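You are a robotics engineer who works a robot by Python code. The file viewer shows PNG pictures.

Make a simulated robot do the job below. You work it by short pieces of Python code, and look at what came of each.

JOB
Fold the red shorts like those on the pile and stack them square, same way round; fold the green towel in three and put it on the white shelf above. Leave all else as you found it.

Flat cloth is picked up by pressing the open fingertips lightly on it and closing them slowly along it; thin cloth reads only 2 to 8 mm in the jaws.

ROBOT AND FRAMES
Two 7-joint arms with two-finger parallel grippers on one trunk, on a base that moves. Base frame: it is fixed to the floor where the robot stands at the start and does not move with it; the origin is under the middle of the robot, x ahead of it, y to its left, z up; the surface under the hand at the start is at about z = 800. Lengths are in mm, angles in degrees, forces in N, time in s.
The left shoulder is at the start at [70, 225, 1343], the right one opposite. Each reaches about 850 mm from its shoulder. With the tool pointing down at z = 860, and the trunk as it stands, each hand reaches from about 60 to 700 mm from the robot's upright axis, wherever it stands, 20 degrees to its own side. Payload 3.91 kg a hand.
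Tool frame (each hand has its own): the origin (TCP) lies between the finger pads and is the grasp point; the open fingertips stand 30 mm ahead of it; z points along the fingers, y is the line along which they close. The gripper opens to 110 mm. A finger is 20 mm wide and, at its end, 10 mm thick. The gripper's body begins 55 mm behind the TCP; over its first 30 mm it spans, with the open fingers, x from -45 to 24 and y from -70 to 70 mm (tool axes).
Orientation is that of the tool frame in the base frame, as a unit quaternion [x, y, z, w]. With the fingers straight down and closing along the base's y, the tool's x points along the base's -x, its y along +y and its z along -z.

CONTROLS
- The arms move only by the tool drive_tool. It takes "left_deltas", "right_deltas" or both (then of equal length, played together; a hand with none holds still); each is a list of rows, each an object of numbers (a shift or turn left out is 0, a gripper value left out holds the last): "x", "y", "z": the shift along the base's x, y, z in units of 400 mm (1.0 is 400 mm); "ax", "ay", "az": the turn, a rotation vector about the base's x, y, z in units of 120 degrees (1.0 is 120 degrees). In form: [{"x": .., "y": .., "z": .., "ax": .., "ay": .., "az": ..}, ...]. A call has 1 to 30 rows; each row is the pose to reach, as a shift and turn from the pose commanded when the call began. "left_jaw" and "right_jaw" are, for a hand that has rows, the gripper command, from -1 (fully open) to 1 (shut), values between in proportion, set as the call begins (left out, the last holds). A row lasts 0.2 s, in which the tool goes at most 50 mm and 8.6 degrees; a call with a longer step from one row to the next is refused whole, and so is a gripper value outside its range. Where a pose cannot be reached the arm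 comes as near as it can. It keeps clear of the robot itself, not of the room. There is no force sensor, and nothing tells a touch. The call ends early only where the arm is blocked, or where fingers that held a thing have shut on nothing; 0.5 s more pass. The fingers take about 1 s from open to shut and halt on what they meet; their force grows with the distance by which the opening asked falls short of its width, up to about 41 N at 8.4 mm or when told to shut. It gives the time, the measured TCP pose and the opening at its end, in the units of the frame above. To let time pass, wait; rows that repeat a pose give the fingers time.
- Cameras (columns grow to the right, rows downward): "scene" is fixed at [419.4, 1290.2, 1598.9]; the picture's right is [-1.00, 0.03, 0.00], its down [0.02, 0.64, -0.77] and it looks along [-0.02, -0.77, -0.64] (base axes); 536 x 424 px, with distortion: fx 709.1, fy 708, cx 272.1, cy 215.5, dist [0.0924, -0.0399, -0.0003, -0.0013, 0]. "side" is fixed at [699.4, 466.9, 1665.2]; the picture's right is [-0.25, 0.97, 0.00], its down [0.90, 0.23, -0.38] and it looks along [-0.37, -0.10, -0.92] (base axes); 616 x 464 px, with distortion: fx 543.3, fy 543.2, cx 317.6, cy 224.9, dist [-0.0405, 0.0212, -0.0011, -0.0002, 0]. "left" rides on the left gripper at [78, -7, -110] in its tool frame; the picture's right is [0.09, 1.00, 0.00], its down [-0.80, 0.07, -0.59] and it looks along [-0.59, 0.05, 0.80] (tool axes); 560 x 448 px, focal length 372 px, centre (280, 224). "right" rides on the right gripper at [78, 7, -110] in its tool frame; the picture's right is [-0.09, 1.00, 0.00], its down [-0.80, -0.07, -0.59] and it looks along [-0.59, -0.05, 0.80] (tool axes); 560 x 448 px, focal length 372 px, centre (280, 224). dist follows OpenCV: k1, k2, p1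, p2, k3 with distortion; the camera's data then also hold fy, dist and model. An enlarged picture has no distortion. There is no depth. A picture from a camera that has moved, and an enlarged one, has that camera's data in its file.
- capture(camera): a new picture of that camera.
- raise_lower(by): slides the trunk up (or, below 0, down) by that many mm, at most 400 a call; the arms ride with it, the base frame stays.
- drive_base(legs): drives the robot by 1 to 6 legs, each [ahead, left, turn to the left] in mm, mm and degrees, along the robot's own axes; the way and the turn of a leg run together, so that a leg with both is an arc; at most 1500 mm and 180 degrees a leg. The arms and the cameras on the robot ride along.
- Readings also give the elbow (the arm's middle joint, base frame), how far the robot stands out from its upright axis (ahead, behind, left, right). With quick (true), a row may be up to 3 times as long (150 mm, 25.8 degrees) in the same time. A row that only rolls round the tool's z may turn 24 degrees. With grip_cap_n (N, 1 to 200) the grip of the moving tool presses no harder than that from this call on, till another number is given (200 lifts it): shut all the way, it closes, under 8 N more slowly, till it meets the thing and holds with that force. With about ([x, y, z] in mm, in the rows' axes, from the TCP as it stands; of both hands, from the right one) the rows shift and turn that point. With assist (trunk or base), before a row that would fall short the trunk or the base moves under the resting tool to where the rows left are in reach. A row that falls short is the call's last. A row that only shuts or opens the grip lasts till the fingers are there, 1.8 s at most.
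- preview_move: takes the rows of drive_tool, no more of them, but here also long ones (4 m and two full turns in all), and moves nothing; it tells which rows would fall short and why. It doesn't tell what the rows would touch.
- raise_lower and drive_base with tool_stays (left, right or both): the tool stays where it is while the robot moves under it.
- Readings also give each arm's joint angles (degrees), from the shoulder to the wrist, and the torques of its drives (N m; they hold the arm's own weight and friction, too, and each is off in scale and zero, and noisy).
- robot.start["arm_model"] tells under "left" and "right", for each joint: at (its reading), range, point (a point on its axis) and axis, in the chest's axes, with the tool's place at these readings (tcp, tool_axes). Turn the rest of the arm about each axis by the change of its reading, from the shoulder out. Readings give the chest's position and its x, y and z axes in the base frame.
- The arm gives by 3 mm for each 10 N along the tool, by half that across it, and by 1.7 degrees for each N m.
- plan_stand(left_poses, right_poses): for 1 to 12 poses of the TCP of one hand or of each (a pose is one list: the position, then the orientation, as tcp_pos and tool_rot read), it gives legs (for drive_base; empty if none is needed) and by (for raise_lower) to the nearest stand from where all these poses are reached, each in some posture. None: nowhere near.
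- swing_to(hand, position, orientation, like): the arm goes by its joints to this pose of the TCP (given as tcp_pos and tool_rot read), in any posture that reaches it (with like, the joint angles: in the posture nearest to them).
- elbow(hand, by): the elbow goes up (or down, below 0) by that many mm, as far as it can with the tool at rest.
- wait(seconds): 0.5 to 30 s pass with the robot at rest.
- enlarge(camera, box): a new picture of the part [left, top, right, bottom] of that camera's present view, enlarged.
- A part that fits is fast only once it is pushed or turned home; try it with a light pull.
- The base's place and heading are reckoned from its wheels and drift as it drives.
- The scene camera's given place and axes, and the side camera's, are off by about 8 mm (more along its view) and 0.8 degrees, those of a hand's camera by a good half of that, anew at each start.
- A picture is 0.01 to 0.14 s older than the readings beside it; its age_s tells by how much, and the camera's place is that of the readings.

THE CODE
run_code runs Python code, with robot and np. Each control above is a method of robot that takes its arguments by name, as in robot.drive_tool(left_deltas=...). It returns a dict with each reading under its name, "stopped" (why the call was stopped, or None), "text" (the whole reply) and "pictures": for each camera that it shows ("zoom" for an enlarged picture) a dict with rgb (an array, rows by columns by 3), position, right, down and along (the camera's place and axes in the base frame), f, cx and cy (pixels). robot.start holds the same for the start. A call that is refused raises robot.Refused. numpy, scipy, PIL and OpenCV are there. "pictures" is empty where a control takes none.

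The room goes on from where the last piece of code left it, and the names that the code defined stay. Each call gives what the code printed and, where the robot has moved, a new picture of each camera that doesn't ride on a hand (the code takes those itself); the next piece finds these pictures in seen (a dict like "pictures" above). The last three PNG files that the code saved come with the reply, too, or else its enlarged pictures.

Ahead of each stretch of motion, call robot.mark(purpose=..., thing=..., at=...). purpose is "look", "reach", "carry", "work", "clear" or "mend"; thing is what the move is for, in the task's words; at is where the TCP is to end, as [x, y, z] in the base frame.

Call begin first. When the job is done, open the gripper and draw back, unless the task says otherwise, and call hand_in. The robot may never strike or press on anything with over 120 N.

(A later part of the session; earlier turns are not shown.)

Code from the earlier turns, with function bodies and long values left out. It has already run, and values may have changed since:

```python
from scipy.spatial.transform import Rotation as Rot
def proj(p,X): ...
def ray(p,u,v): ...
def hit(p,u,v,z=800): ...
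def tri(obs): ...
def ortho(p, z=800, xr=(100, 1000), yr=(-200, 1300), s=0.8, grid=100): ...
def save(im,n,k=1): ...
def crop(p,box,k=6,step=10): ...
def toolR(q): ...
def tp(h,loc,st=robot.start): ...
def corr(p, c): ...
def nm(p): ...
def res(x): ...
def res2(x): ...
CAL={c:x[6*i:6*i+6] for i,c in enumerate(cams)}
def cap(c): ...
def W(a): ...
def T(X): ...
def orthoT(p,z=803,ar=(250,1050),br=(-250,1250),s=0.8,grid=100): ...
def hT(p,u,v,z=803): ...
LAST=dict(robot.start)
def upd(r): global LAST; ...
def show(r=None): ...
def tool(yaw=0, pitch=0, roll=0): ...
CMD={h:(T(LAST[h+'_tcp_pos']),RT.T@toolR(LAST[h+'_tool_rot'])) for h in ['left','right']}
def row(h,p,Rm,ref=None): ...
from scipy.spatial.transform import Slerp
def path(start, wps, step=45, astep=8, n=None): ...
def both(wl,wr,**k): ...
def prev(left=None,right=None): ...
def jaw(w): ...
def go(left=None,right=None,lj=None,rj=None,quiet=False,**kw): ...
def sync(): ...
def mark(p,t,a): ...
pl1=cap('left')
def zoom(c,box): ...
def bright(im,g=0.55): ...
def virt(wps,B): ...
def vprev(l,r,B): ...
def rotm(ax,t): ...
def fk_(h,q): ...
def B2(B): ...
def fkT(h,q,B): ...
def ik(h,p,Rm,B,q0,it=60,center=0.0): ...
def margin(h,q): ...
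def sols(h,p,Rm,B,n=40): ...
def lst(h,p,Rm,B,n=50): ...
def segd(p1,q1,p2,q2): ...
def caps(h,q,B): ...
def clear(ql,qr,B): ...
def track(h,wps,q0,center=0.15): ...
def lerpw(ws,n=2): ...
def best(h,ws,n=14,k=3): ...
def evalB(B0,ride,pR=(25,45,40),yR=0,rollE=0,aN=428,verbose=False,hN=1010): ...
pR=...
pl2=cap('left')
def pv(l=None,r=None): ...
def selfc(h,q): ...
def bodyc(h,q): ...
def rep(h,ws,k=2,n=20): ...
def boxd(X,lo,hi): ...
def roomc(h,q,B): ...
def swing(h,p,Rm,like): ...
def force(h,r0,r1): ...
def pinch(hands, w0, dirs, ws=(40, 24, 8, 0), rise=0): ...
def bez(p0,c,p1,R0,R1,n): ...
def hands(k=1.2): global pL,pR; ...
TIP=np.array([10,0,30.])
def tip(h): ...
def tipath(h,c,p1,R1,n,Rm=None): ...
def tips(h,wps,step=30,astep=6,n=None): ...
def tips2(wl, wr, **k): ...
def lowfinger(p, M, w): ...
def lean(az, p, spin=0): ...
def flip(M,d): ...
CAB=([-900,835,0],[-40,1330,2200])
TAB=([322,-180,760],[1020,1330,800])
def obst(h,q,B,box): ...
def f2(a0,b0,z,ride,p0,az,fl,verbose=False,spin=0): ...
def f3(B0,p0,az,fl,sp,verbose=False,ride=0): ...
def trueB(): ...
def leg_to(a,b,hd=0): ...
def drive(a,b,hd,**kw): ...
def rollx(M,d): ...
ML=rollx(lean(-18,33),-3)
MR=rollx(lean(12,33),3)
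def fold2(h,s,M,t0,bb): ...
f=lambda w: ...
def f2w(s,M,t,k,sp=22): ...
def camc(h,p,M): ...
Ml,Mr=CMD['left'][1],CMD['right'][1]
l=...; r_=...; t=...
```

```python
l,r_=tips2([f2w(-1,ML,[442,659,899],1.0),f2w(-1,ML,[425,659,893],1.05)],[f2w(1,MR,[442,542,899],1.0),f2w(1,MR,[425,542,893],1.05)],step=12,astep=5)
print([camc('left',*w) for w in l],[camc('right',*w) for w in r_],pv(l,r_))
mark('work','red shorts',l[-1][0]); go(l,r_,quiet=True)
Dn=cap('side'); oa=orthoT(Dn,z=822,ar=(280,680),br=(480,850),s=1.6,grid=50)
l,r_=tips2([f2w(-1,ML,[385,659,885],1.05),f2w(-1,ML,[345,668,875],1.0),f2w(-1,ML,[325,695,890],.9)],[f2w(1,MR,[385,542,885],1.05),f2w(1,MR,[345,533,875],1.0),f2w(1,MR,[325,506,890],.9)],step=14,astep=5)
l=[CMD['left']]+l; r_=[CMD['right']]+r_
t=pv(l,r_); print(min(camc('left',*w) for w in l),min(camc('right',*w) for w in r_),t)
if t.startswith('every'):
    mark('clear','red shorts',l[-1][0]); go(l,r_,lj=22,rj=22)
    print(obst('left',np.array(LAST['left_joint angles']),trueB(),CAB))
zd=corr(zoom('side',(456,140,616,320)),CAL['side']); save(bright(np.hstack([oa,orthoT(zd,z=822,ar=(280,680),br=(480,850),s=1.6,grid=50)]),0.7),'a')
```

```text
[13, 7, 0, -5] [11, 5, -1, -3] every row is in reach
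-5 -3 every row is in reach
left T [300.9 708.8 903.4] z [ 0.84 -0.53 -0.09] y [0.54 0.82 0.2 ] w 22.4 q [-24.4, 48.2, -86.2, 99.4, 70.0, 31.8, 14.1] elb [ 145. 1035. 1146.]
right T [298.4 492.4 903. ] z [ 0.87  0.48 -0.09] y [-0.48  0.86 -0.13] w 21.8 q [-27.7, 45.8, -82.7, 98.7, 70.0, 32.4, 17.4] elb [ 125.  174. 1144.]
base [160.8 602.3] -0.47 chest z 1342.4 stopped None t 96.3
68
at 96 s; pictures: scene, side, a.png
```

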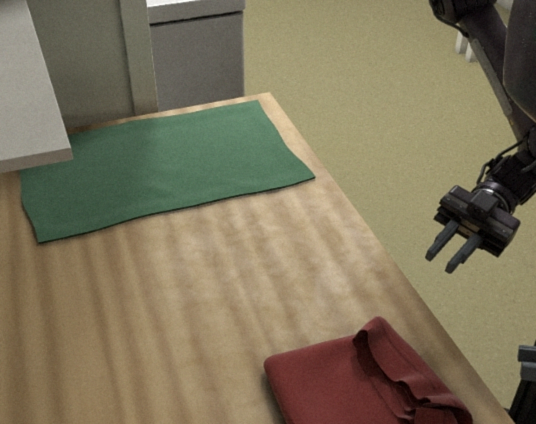

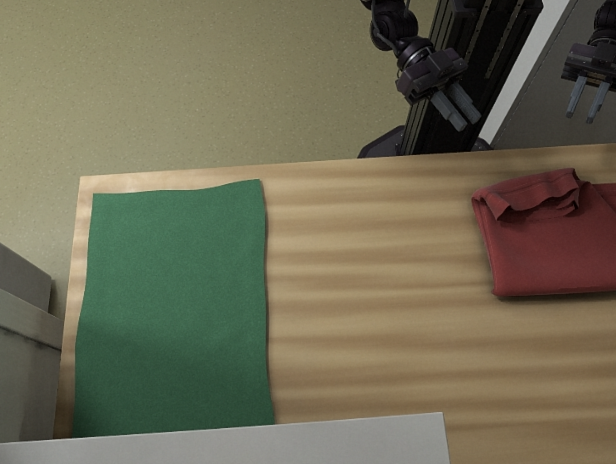

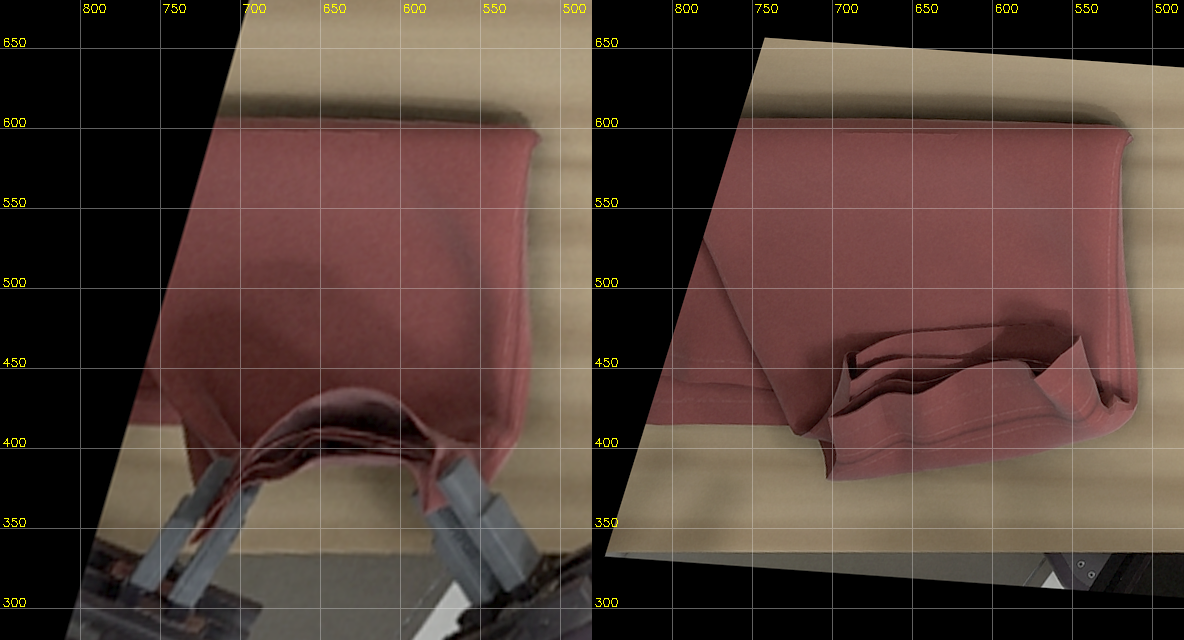

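```python
zs=corr(zoom('scene',(320,290,500,424)),CAL['scene']); zd=corr(zoom('side',(462,150,602,250)),CAL['side'])
save(bright(zs['rgb'],0.6),'a',1.8); save(bright(zd['rgb'],0.7),'b',1.6)
B=trueB()
for rol in (15,25):
  for h,s,bb in (('left',-1,672),('right',1,555)):
    M=tool(s*90,0,s*rol); P_=lambda t:np.array(t)-M@TIP
    ws=[(P_(t),M,B) for t in ([430,bb,930],[520,bb,870],[505,bb,817],[400,bb,815],[335,bb,810],[400,bb,900],[590,bb-s*45,850])]
    qs,e=track(h,lerpw([(CMD[h][0],CMD[h][1],B)]+ws,4),np.array(LAST[h+'_joint angles']),0.02)
    print(h,rol,round(e),min(round(margin(h,q)) for q in qs),min(round(selfc(h,q)) for q in qs),min(round(bodyc(h,q)) for q in qs),qs[8].round(0),qs[20].round(0))
```

```text
left 15 0 2 49 37 [ 47.  41. -76. 107. -69. -26.  53.] [ 27.  50. -90. 122. -41. -48.  40.]
right 15 0 0 50 29 [ 51.  35. -80. 104. -69. -27.  57.] [ 32.  42. -94. 119. -45. -49.  48.]
left 25 0 6 55 37 [ 39.  48. -69. 108. -60. -19.  42.] [ 16.  58. -82. 122. -28. -35.  24.]
right 25 0 7 53 29 [ 40.  41. -70. 106. -62. -22.  44.] [ 18.  51. -83. 121. -31. -39.  27.]
at 96 s; pictures: a.png, b.png
```

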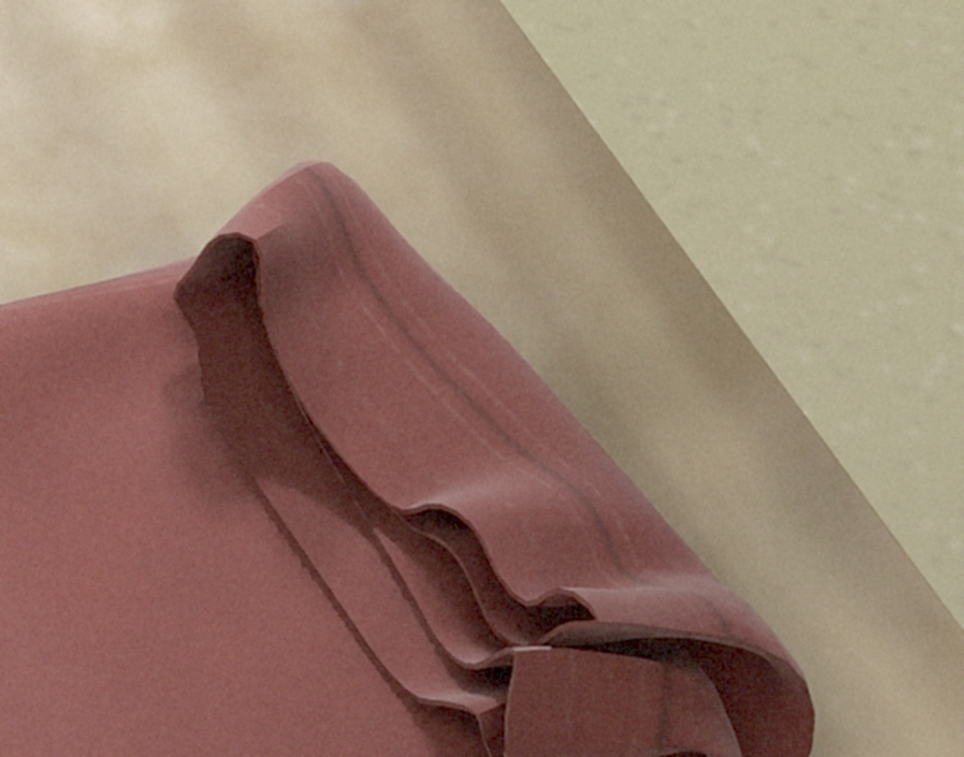

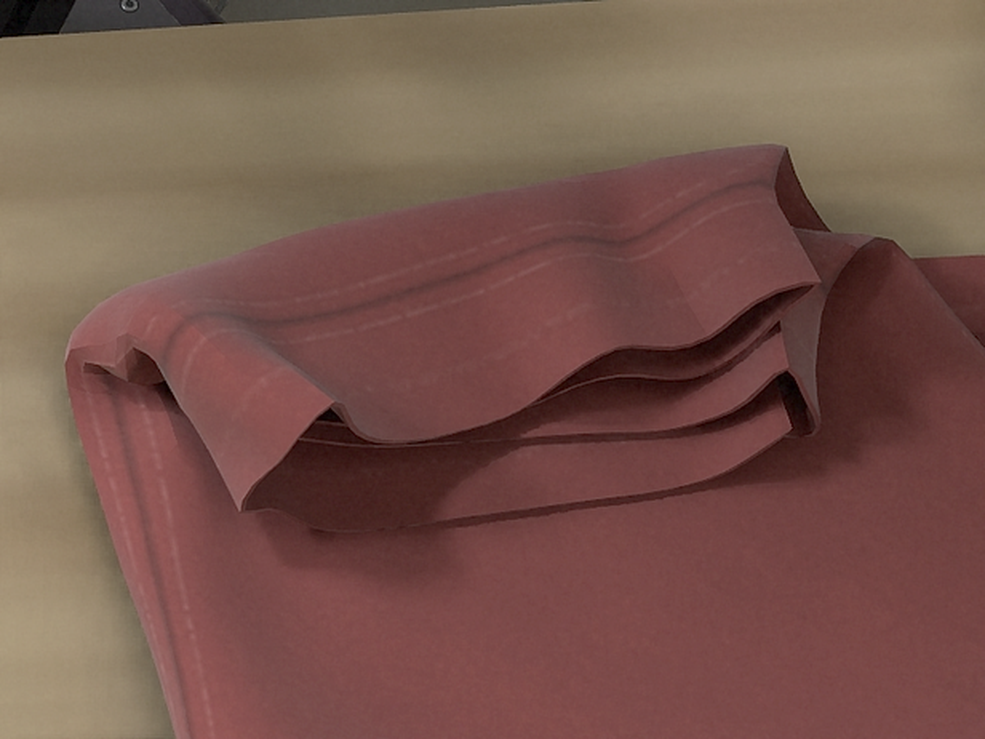

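```python
ML=tool(-90,0,-25); MR=tool(90,0,25)
def mid(h,M,t): return Slerp([0,1],Rot.from_matrix([CMD[h][1],M]))(t).as_matrix()
l,r_=tips2([([370,700,945],mid('left',ML,.35)),([470,690,915],mid('left',ML,.8)),([520,675,865],ML),([520,672,830],ML),([512,672,815],ML)],[([370,520,945],mid('right',MR,.35)),([470,545,915],mid('right',MR,.8)),([522,566,865],MR),([522,570,830],MR),([514,570,815],MR)],step=35,astep=8)
l2=[(np.array(p)-ML@TIP,ML) for p in np.linspace([512,672,815],[335,688,811],11)[1:]]; r2=[(np.array(p)-MR@TIP,MR) for p in np.linspace([514,570,815],[338,548,812],11)[1:]]
cc=min(min(camc('left',*w) for w in l),min(camc('right',*w) for w in r_)); t=pv(l,r_); t2=pv(l+l2[4::5],r_+r2[4::5]); print(len(l),cc,t,t2)
if t.startswith('every') and t2.startswith('every') and cc>10:
    mark('mend','red shorts',l2[-1][0]); go(l,r_); hands()
```

```text
15 89 every row is in reach every row is in reach
left T [514.  675.8 846. ] z [ 0.01 -0.44 -0.9 ] y [1.   0.01 0.  ] w 22.4 q [33.0, 45.9, -71.3, 102.1, -50.7, -20.3, 32.8] elb [ 358. 1026. 1161.]
right T [514.9 565.6 846.7] z [ 0.01  0.43 -0.9 ] y [-1.    0.01 -0.01] w 21.8 q [33.9, 38.1, -71.8, 99.4, -52.8, -25.2, 35.1] elb [ 371.  203. 1142.]
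base [160.8 602.3] -0.47 chest z 1343.6 stopped None t 100.2
at 100 s; pictures: scene, side, hands.png
```

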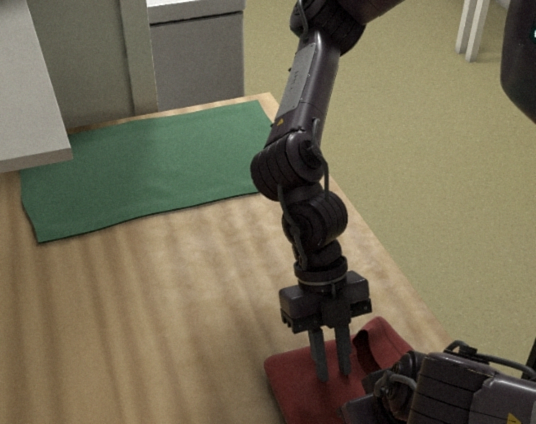

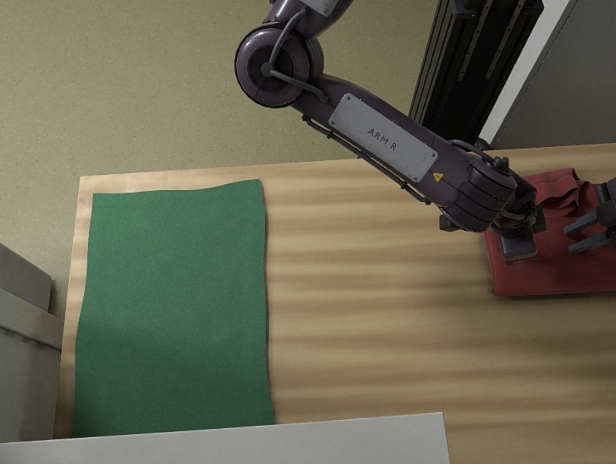

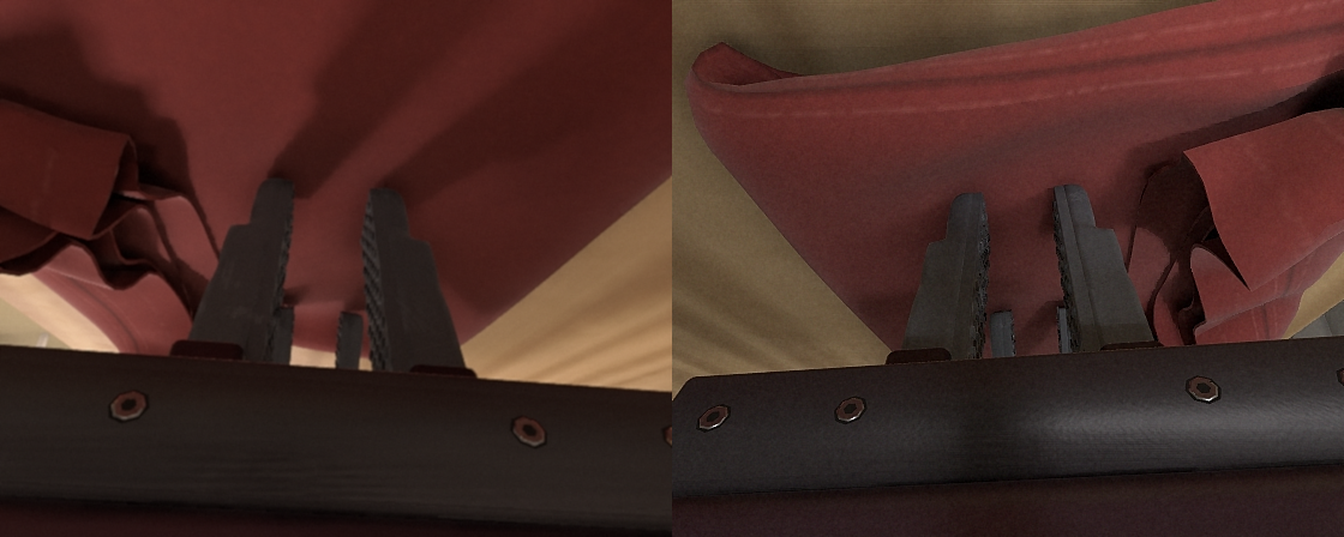

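```python
go(l2[:6],r2[:6],quiet=True); hands(); h1=np.hstack([pL['rgb'],pR['rgb']]); Dn=cap('side'); print([hT(Dn,u,296,822) for u in (520,600)])
oa=orthoT(Dn,z=822,ar=(280,680),br=(480,850),s=1.6,grid=50); save(bright(oa,0.7),'a')
```

```text
[array([603.9, 557.6, 822. ]), array([613.9, 687.5, 822. ])]
at 102 s; pictures: scene, side, hands.png, a.png
```

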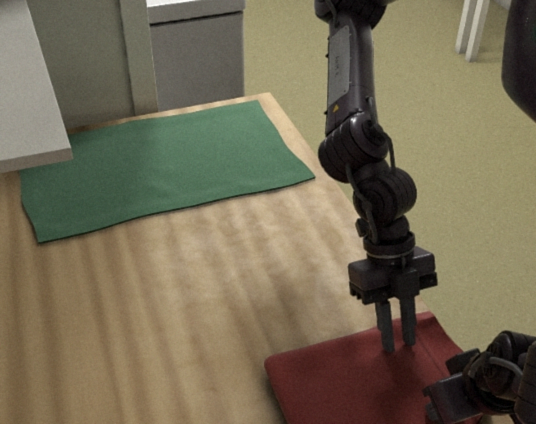

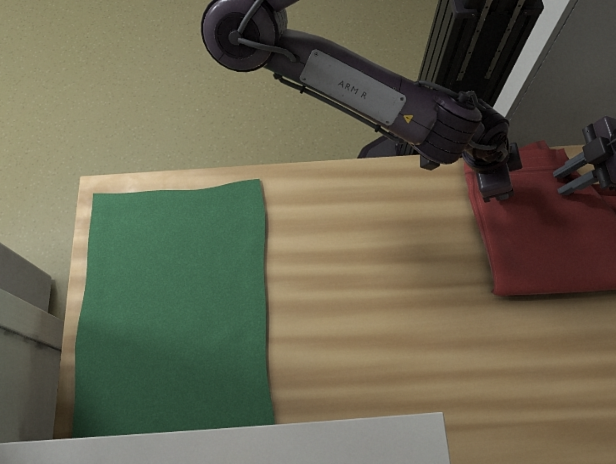

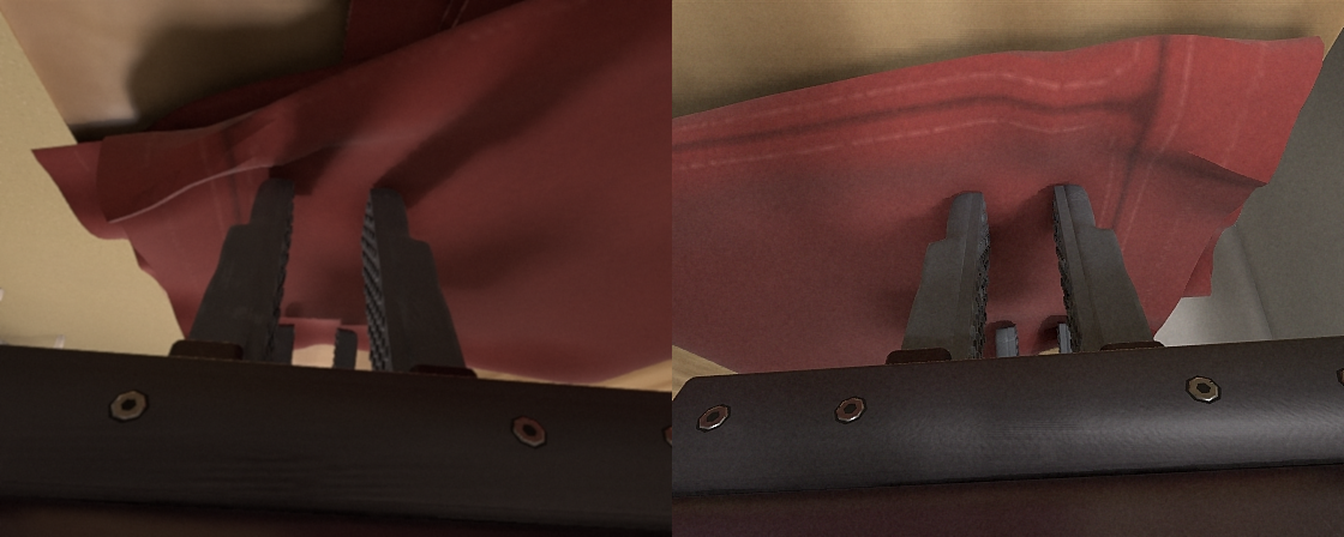

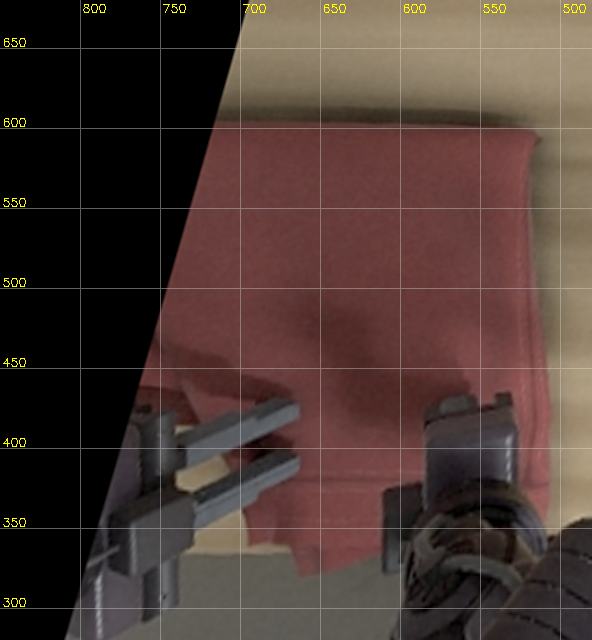

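```python
l,r_=tips2([([388,657,813],ML),([356,655,810],ML),([354,722,808],ML),([365,735,850],ML),([470,760,905],tool(-90,0,-18))],[([385,560,813],MR),([358,560,810],MR),([356,520,810],MR),([368,515,850],MR),([470,530,905],tool(90,0,18))],step=18)
t=pv(l,r_); print(len(l),t)
if t.startswith('every'):
    mark('mend','red shorts',l[-1][0]); go(l,r_); hands()
    zd=corr(zoom('side',(456,130,616,320)),CAL['side']); save(bright(np.hstack([orthoT(q,z=815,ar=(280,680),br=(480,900),s=1.1,grid=50) for q in (zd,pL,pR)]),0.7),'a')
```

```text
18 every row is in reach
left T [471.4 760.4 937.5] z [ 0.01 -0.33 -0.94] y [1.   0.01 0.  ] w 22.4 q [35.9, 65.8, -65.8, 125.4, -62.9, -19.1, 45.7] elb [ 321. 1090. 1236.]
right T [470.2 530.1 937.6] z [ 0.01  0.32 -0.95] y [-1.    0.01 -0.01] w 21.8 q [39.7, 46.0, -69.2, 121.4, -71.7, -29.6, 58.1] elb [ 374.  170. 1178.]
base [160.8 602.3] -0.47 chest z 1343.6 stopped None t 106.0
at 106 s; pictures: scene, side, hands.png, a.png
```

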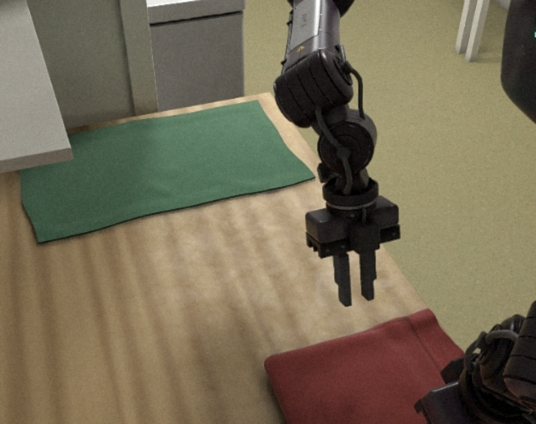

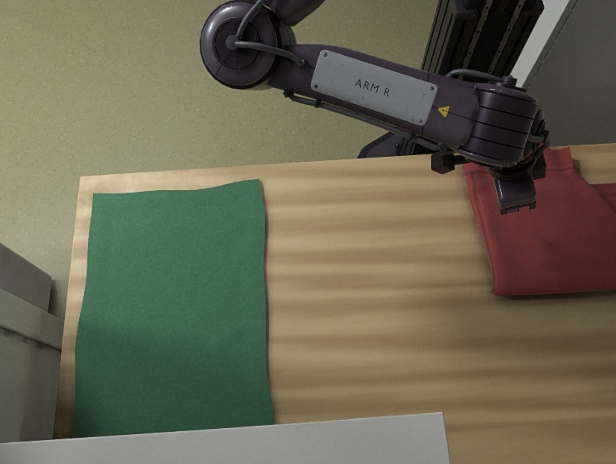

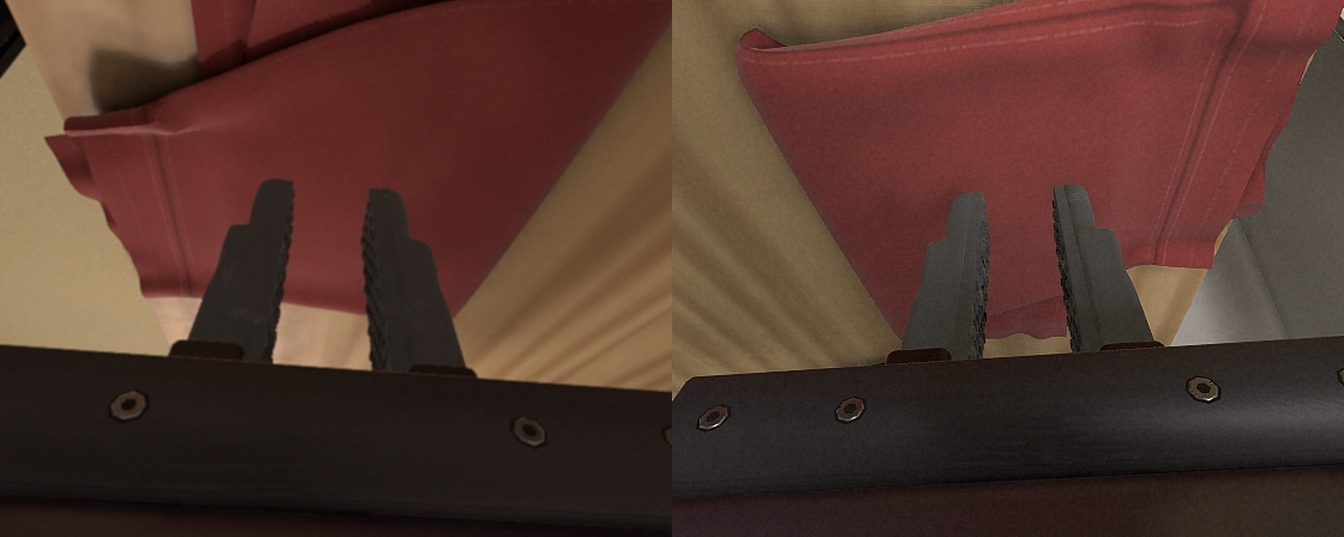

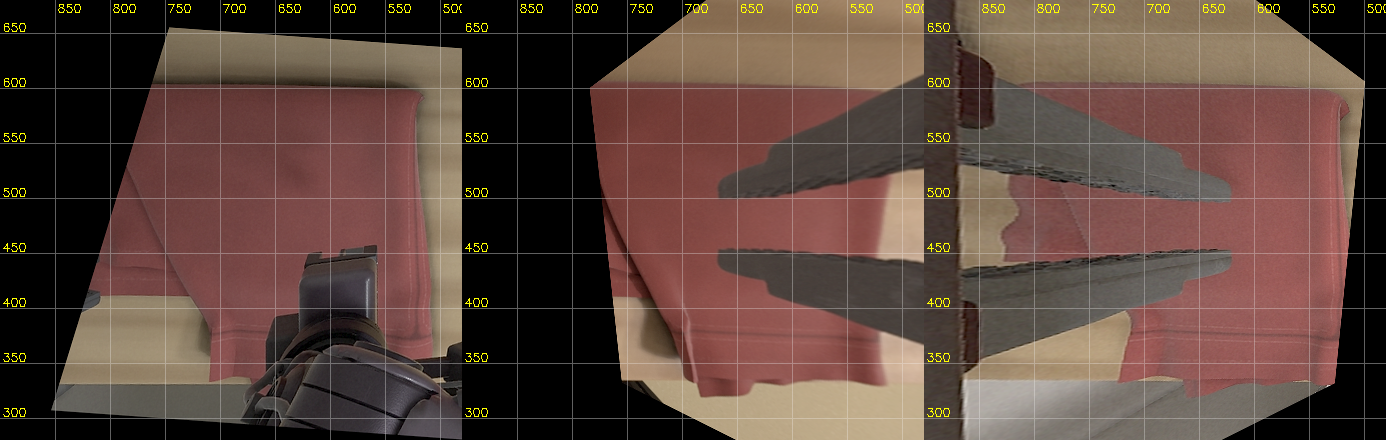

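```python
# pile frame
PA=19.1; U=np.array([np.cos(np.radians(PA)),np.sin(np.radians(PA)),0]); V=np.array([-U[1],U[0],0])
for z in (818,824):
    for n,q,uv in [('waist spine',pl1,(136.5,141)),('spine pt',pl1,(218,302)),('fold side',pl1,(413,278)),('fold pt',pl1,(262,304)),('far spine',pl2,(407,135.5)),('spine2',pl2,(364,0)),('fold2',pl2,(559,80))]:
        X=hT(q,*uv,z=z); print(z,n,round(X@U,1),round(X@V,1))
WALL=([-900,1322,0],[1100,1500,2500])
def PP(u,v,z): return u*U+v*V+[0,0,z]
def RZ(d): return Rot.from_euler('z',d,degrees=True).as_matrix()
def carry(B1,rl,rr,pl_=20,pe=5,verbose=False,bl=765,br=560):
    B0=trueB(); out={}
    for h,s,bb,ro in (('left',-1,bl,rl),('right',1,br,rr)):
        Mf=lambda p:flip(tool(s*90,0,ro),p); v=625+bb-520
        w=[([588,bb,850],Mf(-8),B0),([572,bb,809],Mf(-8),B0),([570,bb,950],Mf(pl_/2),B0),([570,bb,1095],Mf(pl_),B0)]
        w+=[(PP(815,v,1095),RZ(PA)@Mf(pl_),B1),(PP(950,v,960),RZ(PA)@Mf((pl_+pe)/2),B1),(PP(1073,v,835),RZ(PA)@Mf(pe),B1)]
        ws=[(np.array(t)-M@[0,0,30],M,B_) for t,M,B_ in w]
        ws=lerpw([(CMD[h][0],CMD[h][1],B0)]+ws,3); qs,e=track(h,ws,np.array(LAST[h+'_joint angles']),0.02); out[h]=(qs,ws)
        print(B1,rl,rr,pl_,pe,h,'err',round(e),'m',min(round(margin(h,q)) for q in qs),'body',min(round(bodyc(h,q)) for q in qs),'self',min(round(selfc(h,q)) for q in qs),'wall',min(obst(h,q,w[2],WALL) for q,w in zip(qs,ws)),'j4 end',qs[-1][3].round())
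        if verbose:
            for i in range(3,len(qs),3): print('    ',qs[i].round(0),fkT(h,qs[i],ws[i][2])[2][3].round(0))
    print('  clr',min(round(clear(a,b,w[2])) for a,b,w in zip(out['left'][0],out['right'][0],ws)))
carry((250,705,26,1343),-5,15,25,8,True)
carry((270,715,24,1343),-5,15,30,8)
carry((270,715,24,1343),0,12,35,5)
```

```text
818 waist spine 832.9 621.2
818 spine pt 1090.0 620.8
818 fold side 1108.9 897.7
818 fold pt 1109.6 681.6
818 far spine 1102.3 630.8
818 spine2 965.6 628.2
818 fold2 1109.5 775.9
824 waist spine 830.9 624.2
824 spine pt 1083.9 623.8
824 fold side 1102.3 896.2
824 fold pt 1103.1 683.7
824 far spine 1099.0 630.0
824 spine2 964.6 627.4
824 fold2 1106.0 772.7
(250, 705, 26, 1343) -5 15 25 8 left err 44 m 0 body 86 self 65 wall 29 j4 end 36.0
     [ 54.  38. -77.  84. -79. -17.  41.] [ 436.  992. 1205.]
     [ 53.  38. -84.  82. -71. -16.  39.] [ 433.  990. 1199.]
     [ 62.  55. -81. 120. -74. -29.  58.] [ 399. 1057. 1261.]
     [ 90.  60. -84. 139. -84. -19.  77.] [ 398. 1072. 1346.]
     [ 90.  88. -84. 144. -73. -11.  48.] [ 114. 1217. 1346.]
     [ 77.  58. -94. 104. -61. -15.  33.] [ 265. 1229. 1305.]
     [ 70.  19. -99.  36. -57.   5.  12.] [ 428. 1125. 1243.]
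(250, 705, 26, 1343) -5 15 25 8 right err 0 m 2 body 58 self 65 wall 314 j4 end 41.0
     [ 54.  25. -78.  79. -73. -14.  46.] [ 457.  260. 1183.]
     [ 52.  25. -83.  77. -66. -14.  43.] [ 450.  262. 1173.]
     [ 61.  38. -81. 114. -70. -31.  62.] [ 445.  201. 1225.]
     [ 85.  38. -81. 132. -82. -24.  86.] [ 474.  200. 1323.]
     [105.  11. -97. 131. -80. -20. 123.] [ 690.  623. 1420.]
     [  88.   20. -109.   99.  -54.  -19.   80.] [ 711.  582. 1329.]
     [  73.    1. -112.   41.  -46.    7.   52.] [ 664.  668. 1246.]
  clr 150
(270, 715, 24, 1343) -5 15 30 8 left err 138 m 0 body 105 self 63 wall 20 j4 end 51.0
(270, 715, 24, 1343) -5 15 30 8 right err 0 m 2 body 17 self 63 wall 314 j4 end 48.0
  clr 145
(270, 715, 24, 1343) 0 12 35 5 left err 187 m 0 body 96 self 62 wall 18 j4 end 48.0
(270, 715, 24, 1343) 0 12 35 5 right err 0 m 1 body -9 self 62 wall 307 j4 end 41.0
  clr 116
at 106 s; pictures: none, as the robot has not moved
```

```python
def carry(B1,rl,rr,pl_=15,pe=5,zt=1438,verbose=False,bl=765,br=560):
    B0=trueB(); out={}; B0h=B0[:3]+(zt,); B1h=tuple(B1[:3])+(zt,)
    for h,s,bb,ro in (('left',-1,bl,rl),('right',1,br,rr)):
        Mf=lambda p:flip(tool(s*90,0,ro),p); v=625+bb-520
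        w=[([588,bb,850],Mf(-8),B0),([572,bb,809],Mf(-8),B0),([570,bb,985],Mf(pl_),B0),([570,bb,1080],Mf(pl_),B0h)]
        w+=[(PP(815,v,1080),RZ(PA)@Mf(pl_),B1h),(PP(950,v,960),RZ(PA)@Mf((pl_+pe)/2),B1h),(PP(950,v,960),RZ(PA)@Mf((pl_+pe)/2),B1),(PP(1073,v,835),RZ(PA)@Mf(pe),B1)]
        ws=[(np.array(t)-M@[0,0,30],M,B_) for t,M,B_ in w]
        ws=lerpw([(CMD[h][0],CMD[h][1],B0)]+ws,3); qs,e=track(h,ws,np.array(LAST[h+'_joint angles']),0.02); out[h]=(qs,ws)
        print(B1,rl,rr,pl_,pe,h,'err',round(e),'m',min(round(margin(h,q)) for q in qs),'body',min(round(bodyc(h,q)) for q in qs),'self',min(round(selfc(h,q)) for q in qs),'wall',min(obst(h,q,w[2],WALL) for q,w in zip(qs,ws)),'j4 end',qs[-1][3].round())
        if verbose:
            for i in range(3,len(qs),3): print('    ',qs[i].round(0),fkT(h,qs[i],ws[i][2])[2][3].round(0))
    print('  clr',min(round(clear(a,b,w[2])) for a,b,w in zip(out['left'][0],out['right'][0],ws)))
carry((245,695,25,1320),-8,15,15,8,verbose=True)
carry((235,680,26,1290),-8,15,15,8)
carry((235,680,26,1343),-8,15,15,20)
```

```text
(245, 695, 25, 1320) -8 15 15 8 left err 0 m 7 body 92 self 66 wall 34 j4 end 35.0
     [ 53.  40. -76.  84. -77. -15.  39.] [ 429. 1000. 1204.]
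     [ 52.  40. -82.  83. -70. -14.  37.] [ 425.  998. 1197.]
     [ 63.  60. -76. 126. -74. -26.  58.] [ 383. 1071. 1273.]
     [ 66.  60. -80. 126. -73. -25.  58.] [ 386. 1072. 1375.]
     [ 63.  82. -80. 130. -62. -16.  35.] [ 143. 1216. 1415.]
     [ 60.  52. -84.  86. -56. -13.  20.] [ 280. 1203. 1342.]
     [ 72.  58. -80.  98. -72.  -9.  30.] [ 268. 1217. 1269.]
     [ 70.  22. -90.  35. -61.   3.   6.] [ 419. 1125. 1222.]
(245, 695, 25, 1320) -8 15 15 8 right err 0 m 7 body 51 self 65 wall 314 j4 end 35.0
     [ 54.  25. -78.  79. -73. -14.  46.] [ 457.  260. 1183.]
     [ 52.  25. -83.  77. -66. -14.  43.] [ 450.  262. 1173.]
     [ 65.  39. -79. 119. -74. -30.  68.] [ 452.  199. 1241.]
     [ 69.  39. -84. 119. -72. -28.  69.] [ 458.  198. 1351.]
     [ 75.  17. -93. 116. -77. -34.  98.] [ 692.  576. 1362.]
     [ 67.  16. -97.  80. -53. -23.  60.] [ 679.  573. 1322.]
     [ 77.  19. -90.  92. -69. -19.  72.] [ 697.  566. 1257.]
     [ 70.  -2. -97.  35. -54.  -0.  41.] [ 648.  663. 1216.]
  clr 154
(235, 680, 26, 1290) -8 15 15 8 left err 0 m 7 body 86 self 66 wall 34 j4 end 28.0
(235, 680, 26, 1290) -8 15 15 8 right err 0 m 7 body 51 self 65 wall 314 j4 end 33.0
  clr 154
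(235, 680, 26, 1343) -8 15 15 20 left err 0 m 7 body 103 self 66 wall 43 j4 end 47.0
(235, 680, 26, 1343) -8 15 15 20 right err 0 m 7 body 59 self 65 wall 322 j4 end 45.0
  clr 154
at 106 s; pictures: none, as the robot has not moved
```

```python
ML=flip(tool(-90,0,-8),-8); MR=flip(tool(90,0,15),-8)
l,r_=tips2([([585,768,865],ML),([591,768,835],ML)],[([583,552,865],MR),([589,552,835],MR)],step=30)
t=pv(l,r_); print(len(l),t)
if t.startswith('every'):
    mark('reach','red shorts',l[-1][0]); go(l,r_,lj=46,rj=46); hands()
    zd=corr(zoom('side',(456,200,616,340)),CAL['side']); save(bright(np.hstack([orthoT(q,z=815,ar=(450,680),br=(480,860),s=1.2,grid=50) for q in (zd,pL,pR)]),0.7),'a')
```

```text
7 every row is in reach
left T [596.8 762.7 865.1] z [-0.13 -0.16 -0.98] y [ 0.99  0.01 -0.13] w 46.4 q [57.5, 39.9, -84.1, 84.4, -71.2, -11.2, 41.1] elb [ 438. 1000. 1214.]
right T [593.9 553.6 866.9] z [-0.13  0.27 -0.95] y [-0.99  0.    0.14] w 45.7 q [54.4, 26.0, -80.2, 79.3, -69.8, -13.4, 45.4] elb [ 456.  259. 1184.]
base [160.8 602.3] -0.47 chest z 1343.0 stopped None t 108.0
at 108 s; pictures: scene, side, hands.png, a.png
```

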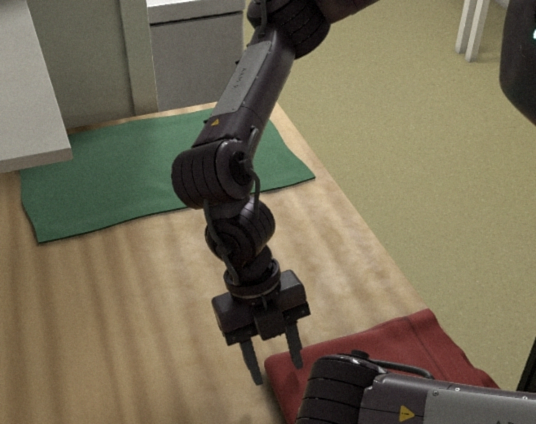

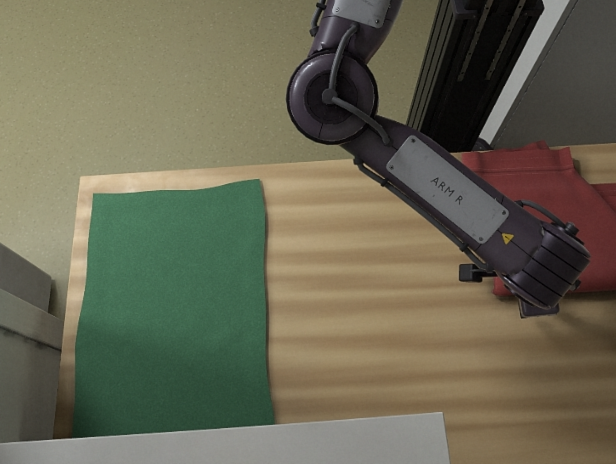

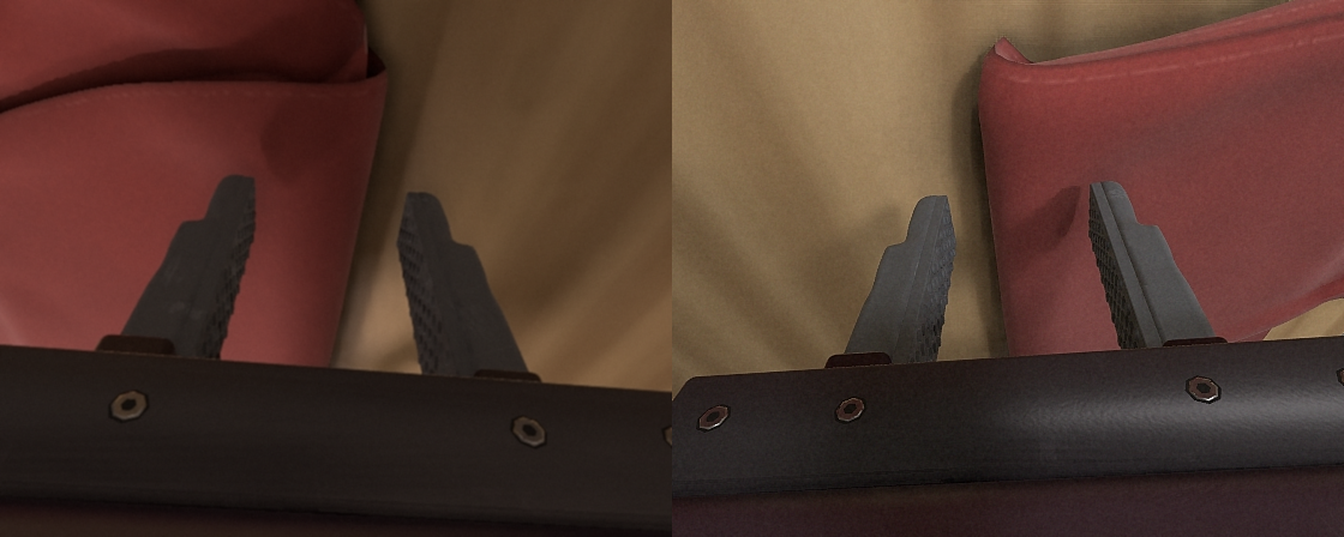

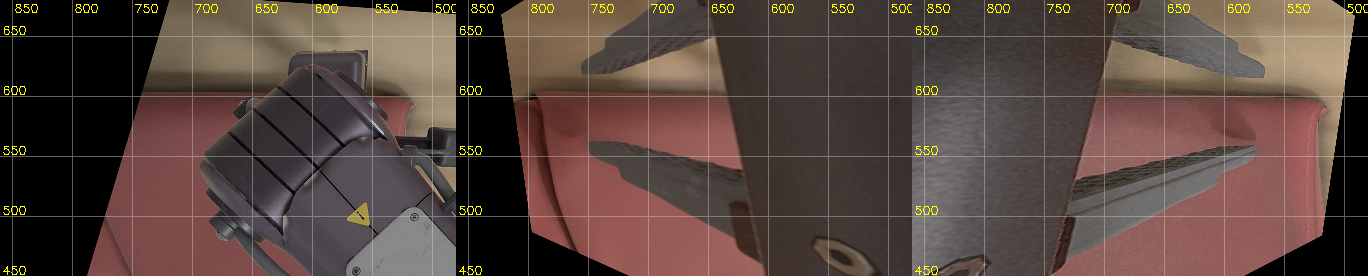

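```python
r0=LAST
l,r_=tips2([([589,766,815],ML),([589,766,805.5],ML)],[([586,552,815],MR),([586,552,805.5],MR)],step=10)
r1=go(l,r_); print([force(h,r0,r1)[0] for h in CMD],[ (T(r1[h+'_tcp_pos'])-CMD[h][0]).round(1) for h in CMD])
hands(); h1=np.hstack([pL['rgb'],pR['rgb']])
dl=-ML[:,1]*np.sign(ML[0,1]); dr=-MR[:,1]*np.sign(MR[0,1]); print(dl,dr)
pinch(['left','right'],46,{'left':dl*0.75+[0,0,.03],'right':dr*0.75+[0,0,.03]},ws=(32,20,0))
hands(); save(np.vstack([h1,np.hstack([pL['rgb'],pR['rgb']])]),'hands',1.1)
```

```text
left T [595.  761.  836.7] z [-0.13 -0.16 -0.98] y [ 0.99  0.01 -0.13] w 46.4 q [55.3, 37.7, -85.3, 80.0, -67.8, -11.7, 38.3] elb [ 438.  991. 1203.]
right T [590.8 554.  837.6] z [-0.13  0.27 -0.95] y [-0.99  0.    0.14] w 45.7 q [52.3, 24.5, -81.7, 75.2, -66.2, -13.6, 41.9] elb [ 452.  266. 1174.]
base [160.8 602.3] -0.47 chest z 1343.2 stopped None t 109.2
[array([ 0.5, -0.4, -2.7]), array([-0.7, -0. , -1.3])] [array([1.7, 0.7, 0.4]), array([0.4, 0.1, 0.8])]
[-9.90268069e-01 -1.66533454e-16  1.39173101e-01] [-9.90268069e-01  1.66533454e-16  1.39173101e-01]
32 [(22.8, [589.2, 760.7, 838.0]), (32.0, [585.3, 553.5, 838.3])]
20 [(20.1, [585.7, 760.9, 838.4]), (20.2, [581.3, 553.8, 839.6])]
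0 [(7.1, [579.2, 760.7, 839.6]), (8.7, [575.6, 554.0, 842.1])]
at 113 s; pictures: scene, side, hands.png
```

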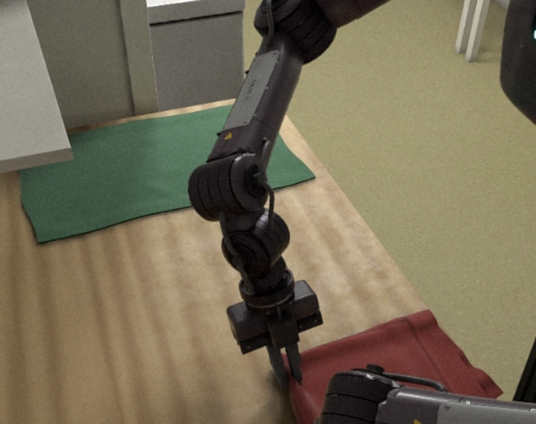

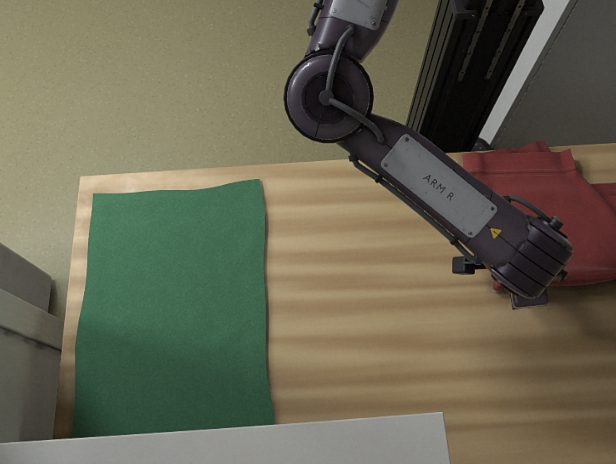

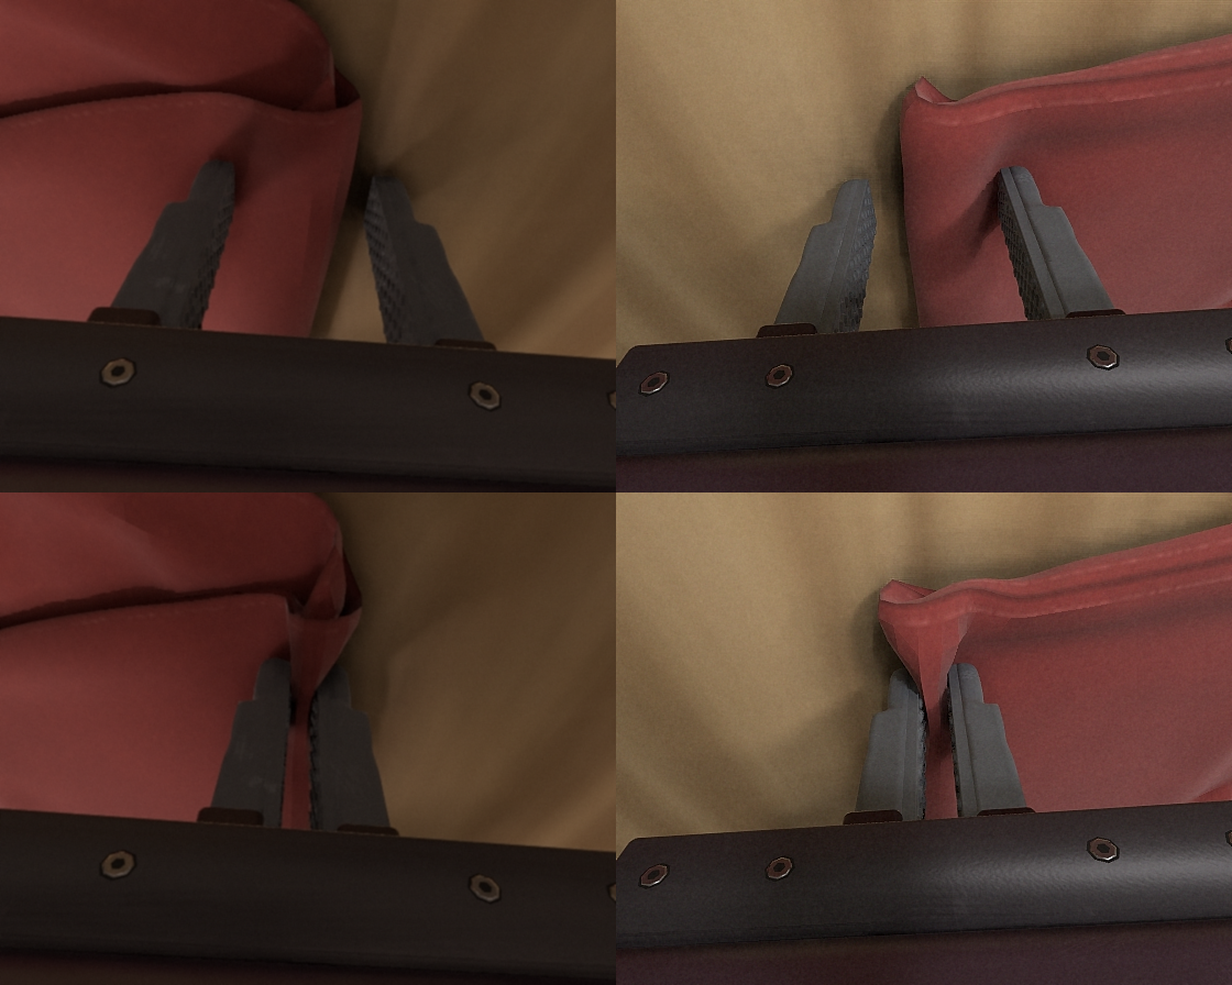

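```python
tl0,tr0=tip('left'),tip('right'); print(tl0,tr0)
bL,bR=tl0[1]+0.5,tr0[1]
l,r_=tips2([([573,bL,850],flip(ML,3)),([568,bL,985],flip(ML,23))],[([572,bR,850],flip(MR,3)),([568,bR,985],flip(MR,23))],step=22)
t=pv(l,r_); print(len(l),t)
if t.startswith('every'):
    mark('carry','red shorts',l[-1][0]); go(l,r_); hands()
```

```text
[573.40327792 766.         808.32197634] [570.40327792 552.         808.32197634]
9 every row is in reach
left T [ 561.4  761.  1015.1] z [ 0.26 -0.16 -0.95] y [0.96 0.01 0.26] w 6.6 q [63.5, 59.5, -76.8, 127.1, -73.6, -26.1, 59.9] elb [ 385. 1072. 1272.]
right T [ 560.7  553.3 1015.7] z [ 0.26  0.27 -0.93] y [-0.96  0.   -0.26] w 7.5 q [67.4, 39.9, -82.2, 120.9, -72.2, -29.2, 69.4] elb [ 452.  195. 1252.]
base [160.8 602.3] -0.47 chest z 1342.9 stopped None t 114.8
at 115 s; pictures: scene, side, hands.png
```

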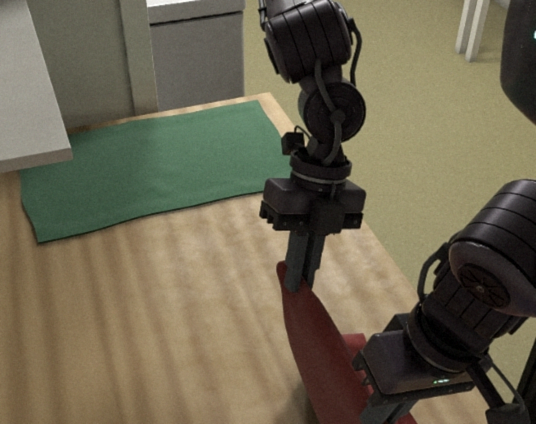

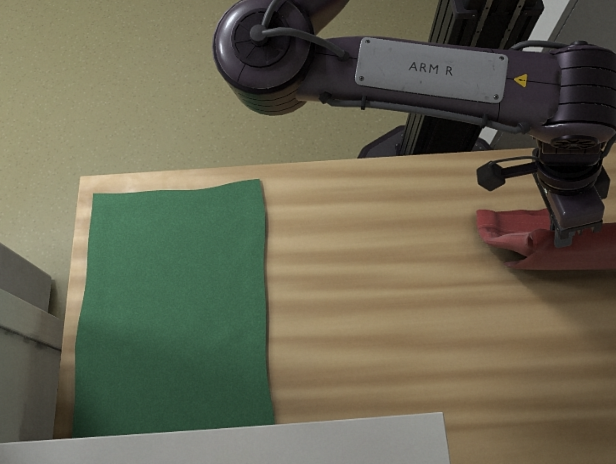

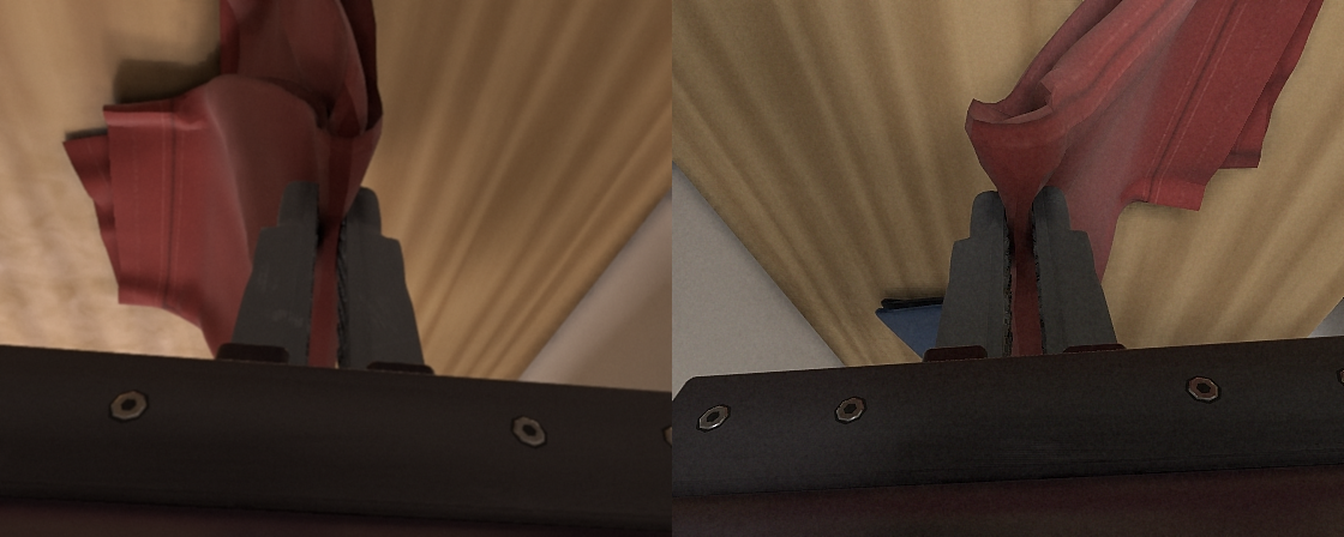

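```python
zl=corr(zoom('left',(140,0,400,260)),CAL['left']); zr=corr(zoom('right',(200,0,460,230)),CAL['right'])
save(bright(zl['rgb'],0.55),'a',1.8); save(bright(zr['rgb'],0.6),'b',1.8)
for n,o in [('outer corner',[(pL,104/1.2,106/1.2),(pR,(1199-672)/1.2,210/1.2)]),('inner corner',[(pL,64/1.2,142/1.2),(pR,(1259-672)/1.2,167/1.2)])]:
    X,e=tri(o); print(n,T(X).round(1),e)
zd=corr(zoom('side',(466,180,616,290)),CAL['side']); save(bright(zd['rgb'],0.7),'c',1.5)
```

```text
outer corner [476.9 709.4 820.4] [[-1.7, 0.2], [-1.3, -0.3]]
inner corner [443.8 677.2 803.8] [[-1.9, 0.3], [-1.7, -0.4]]
at 116 s; pictures: a.png, b.png, c.png
```

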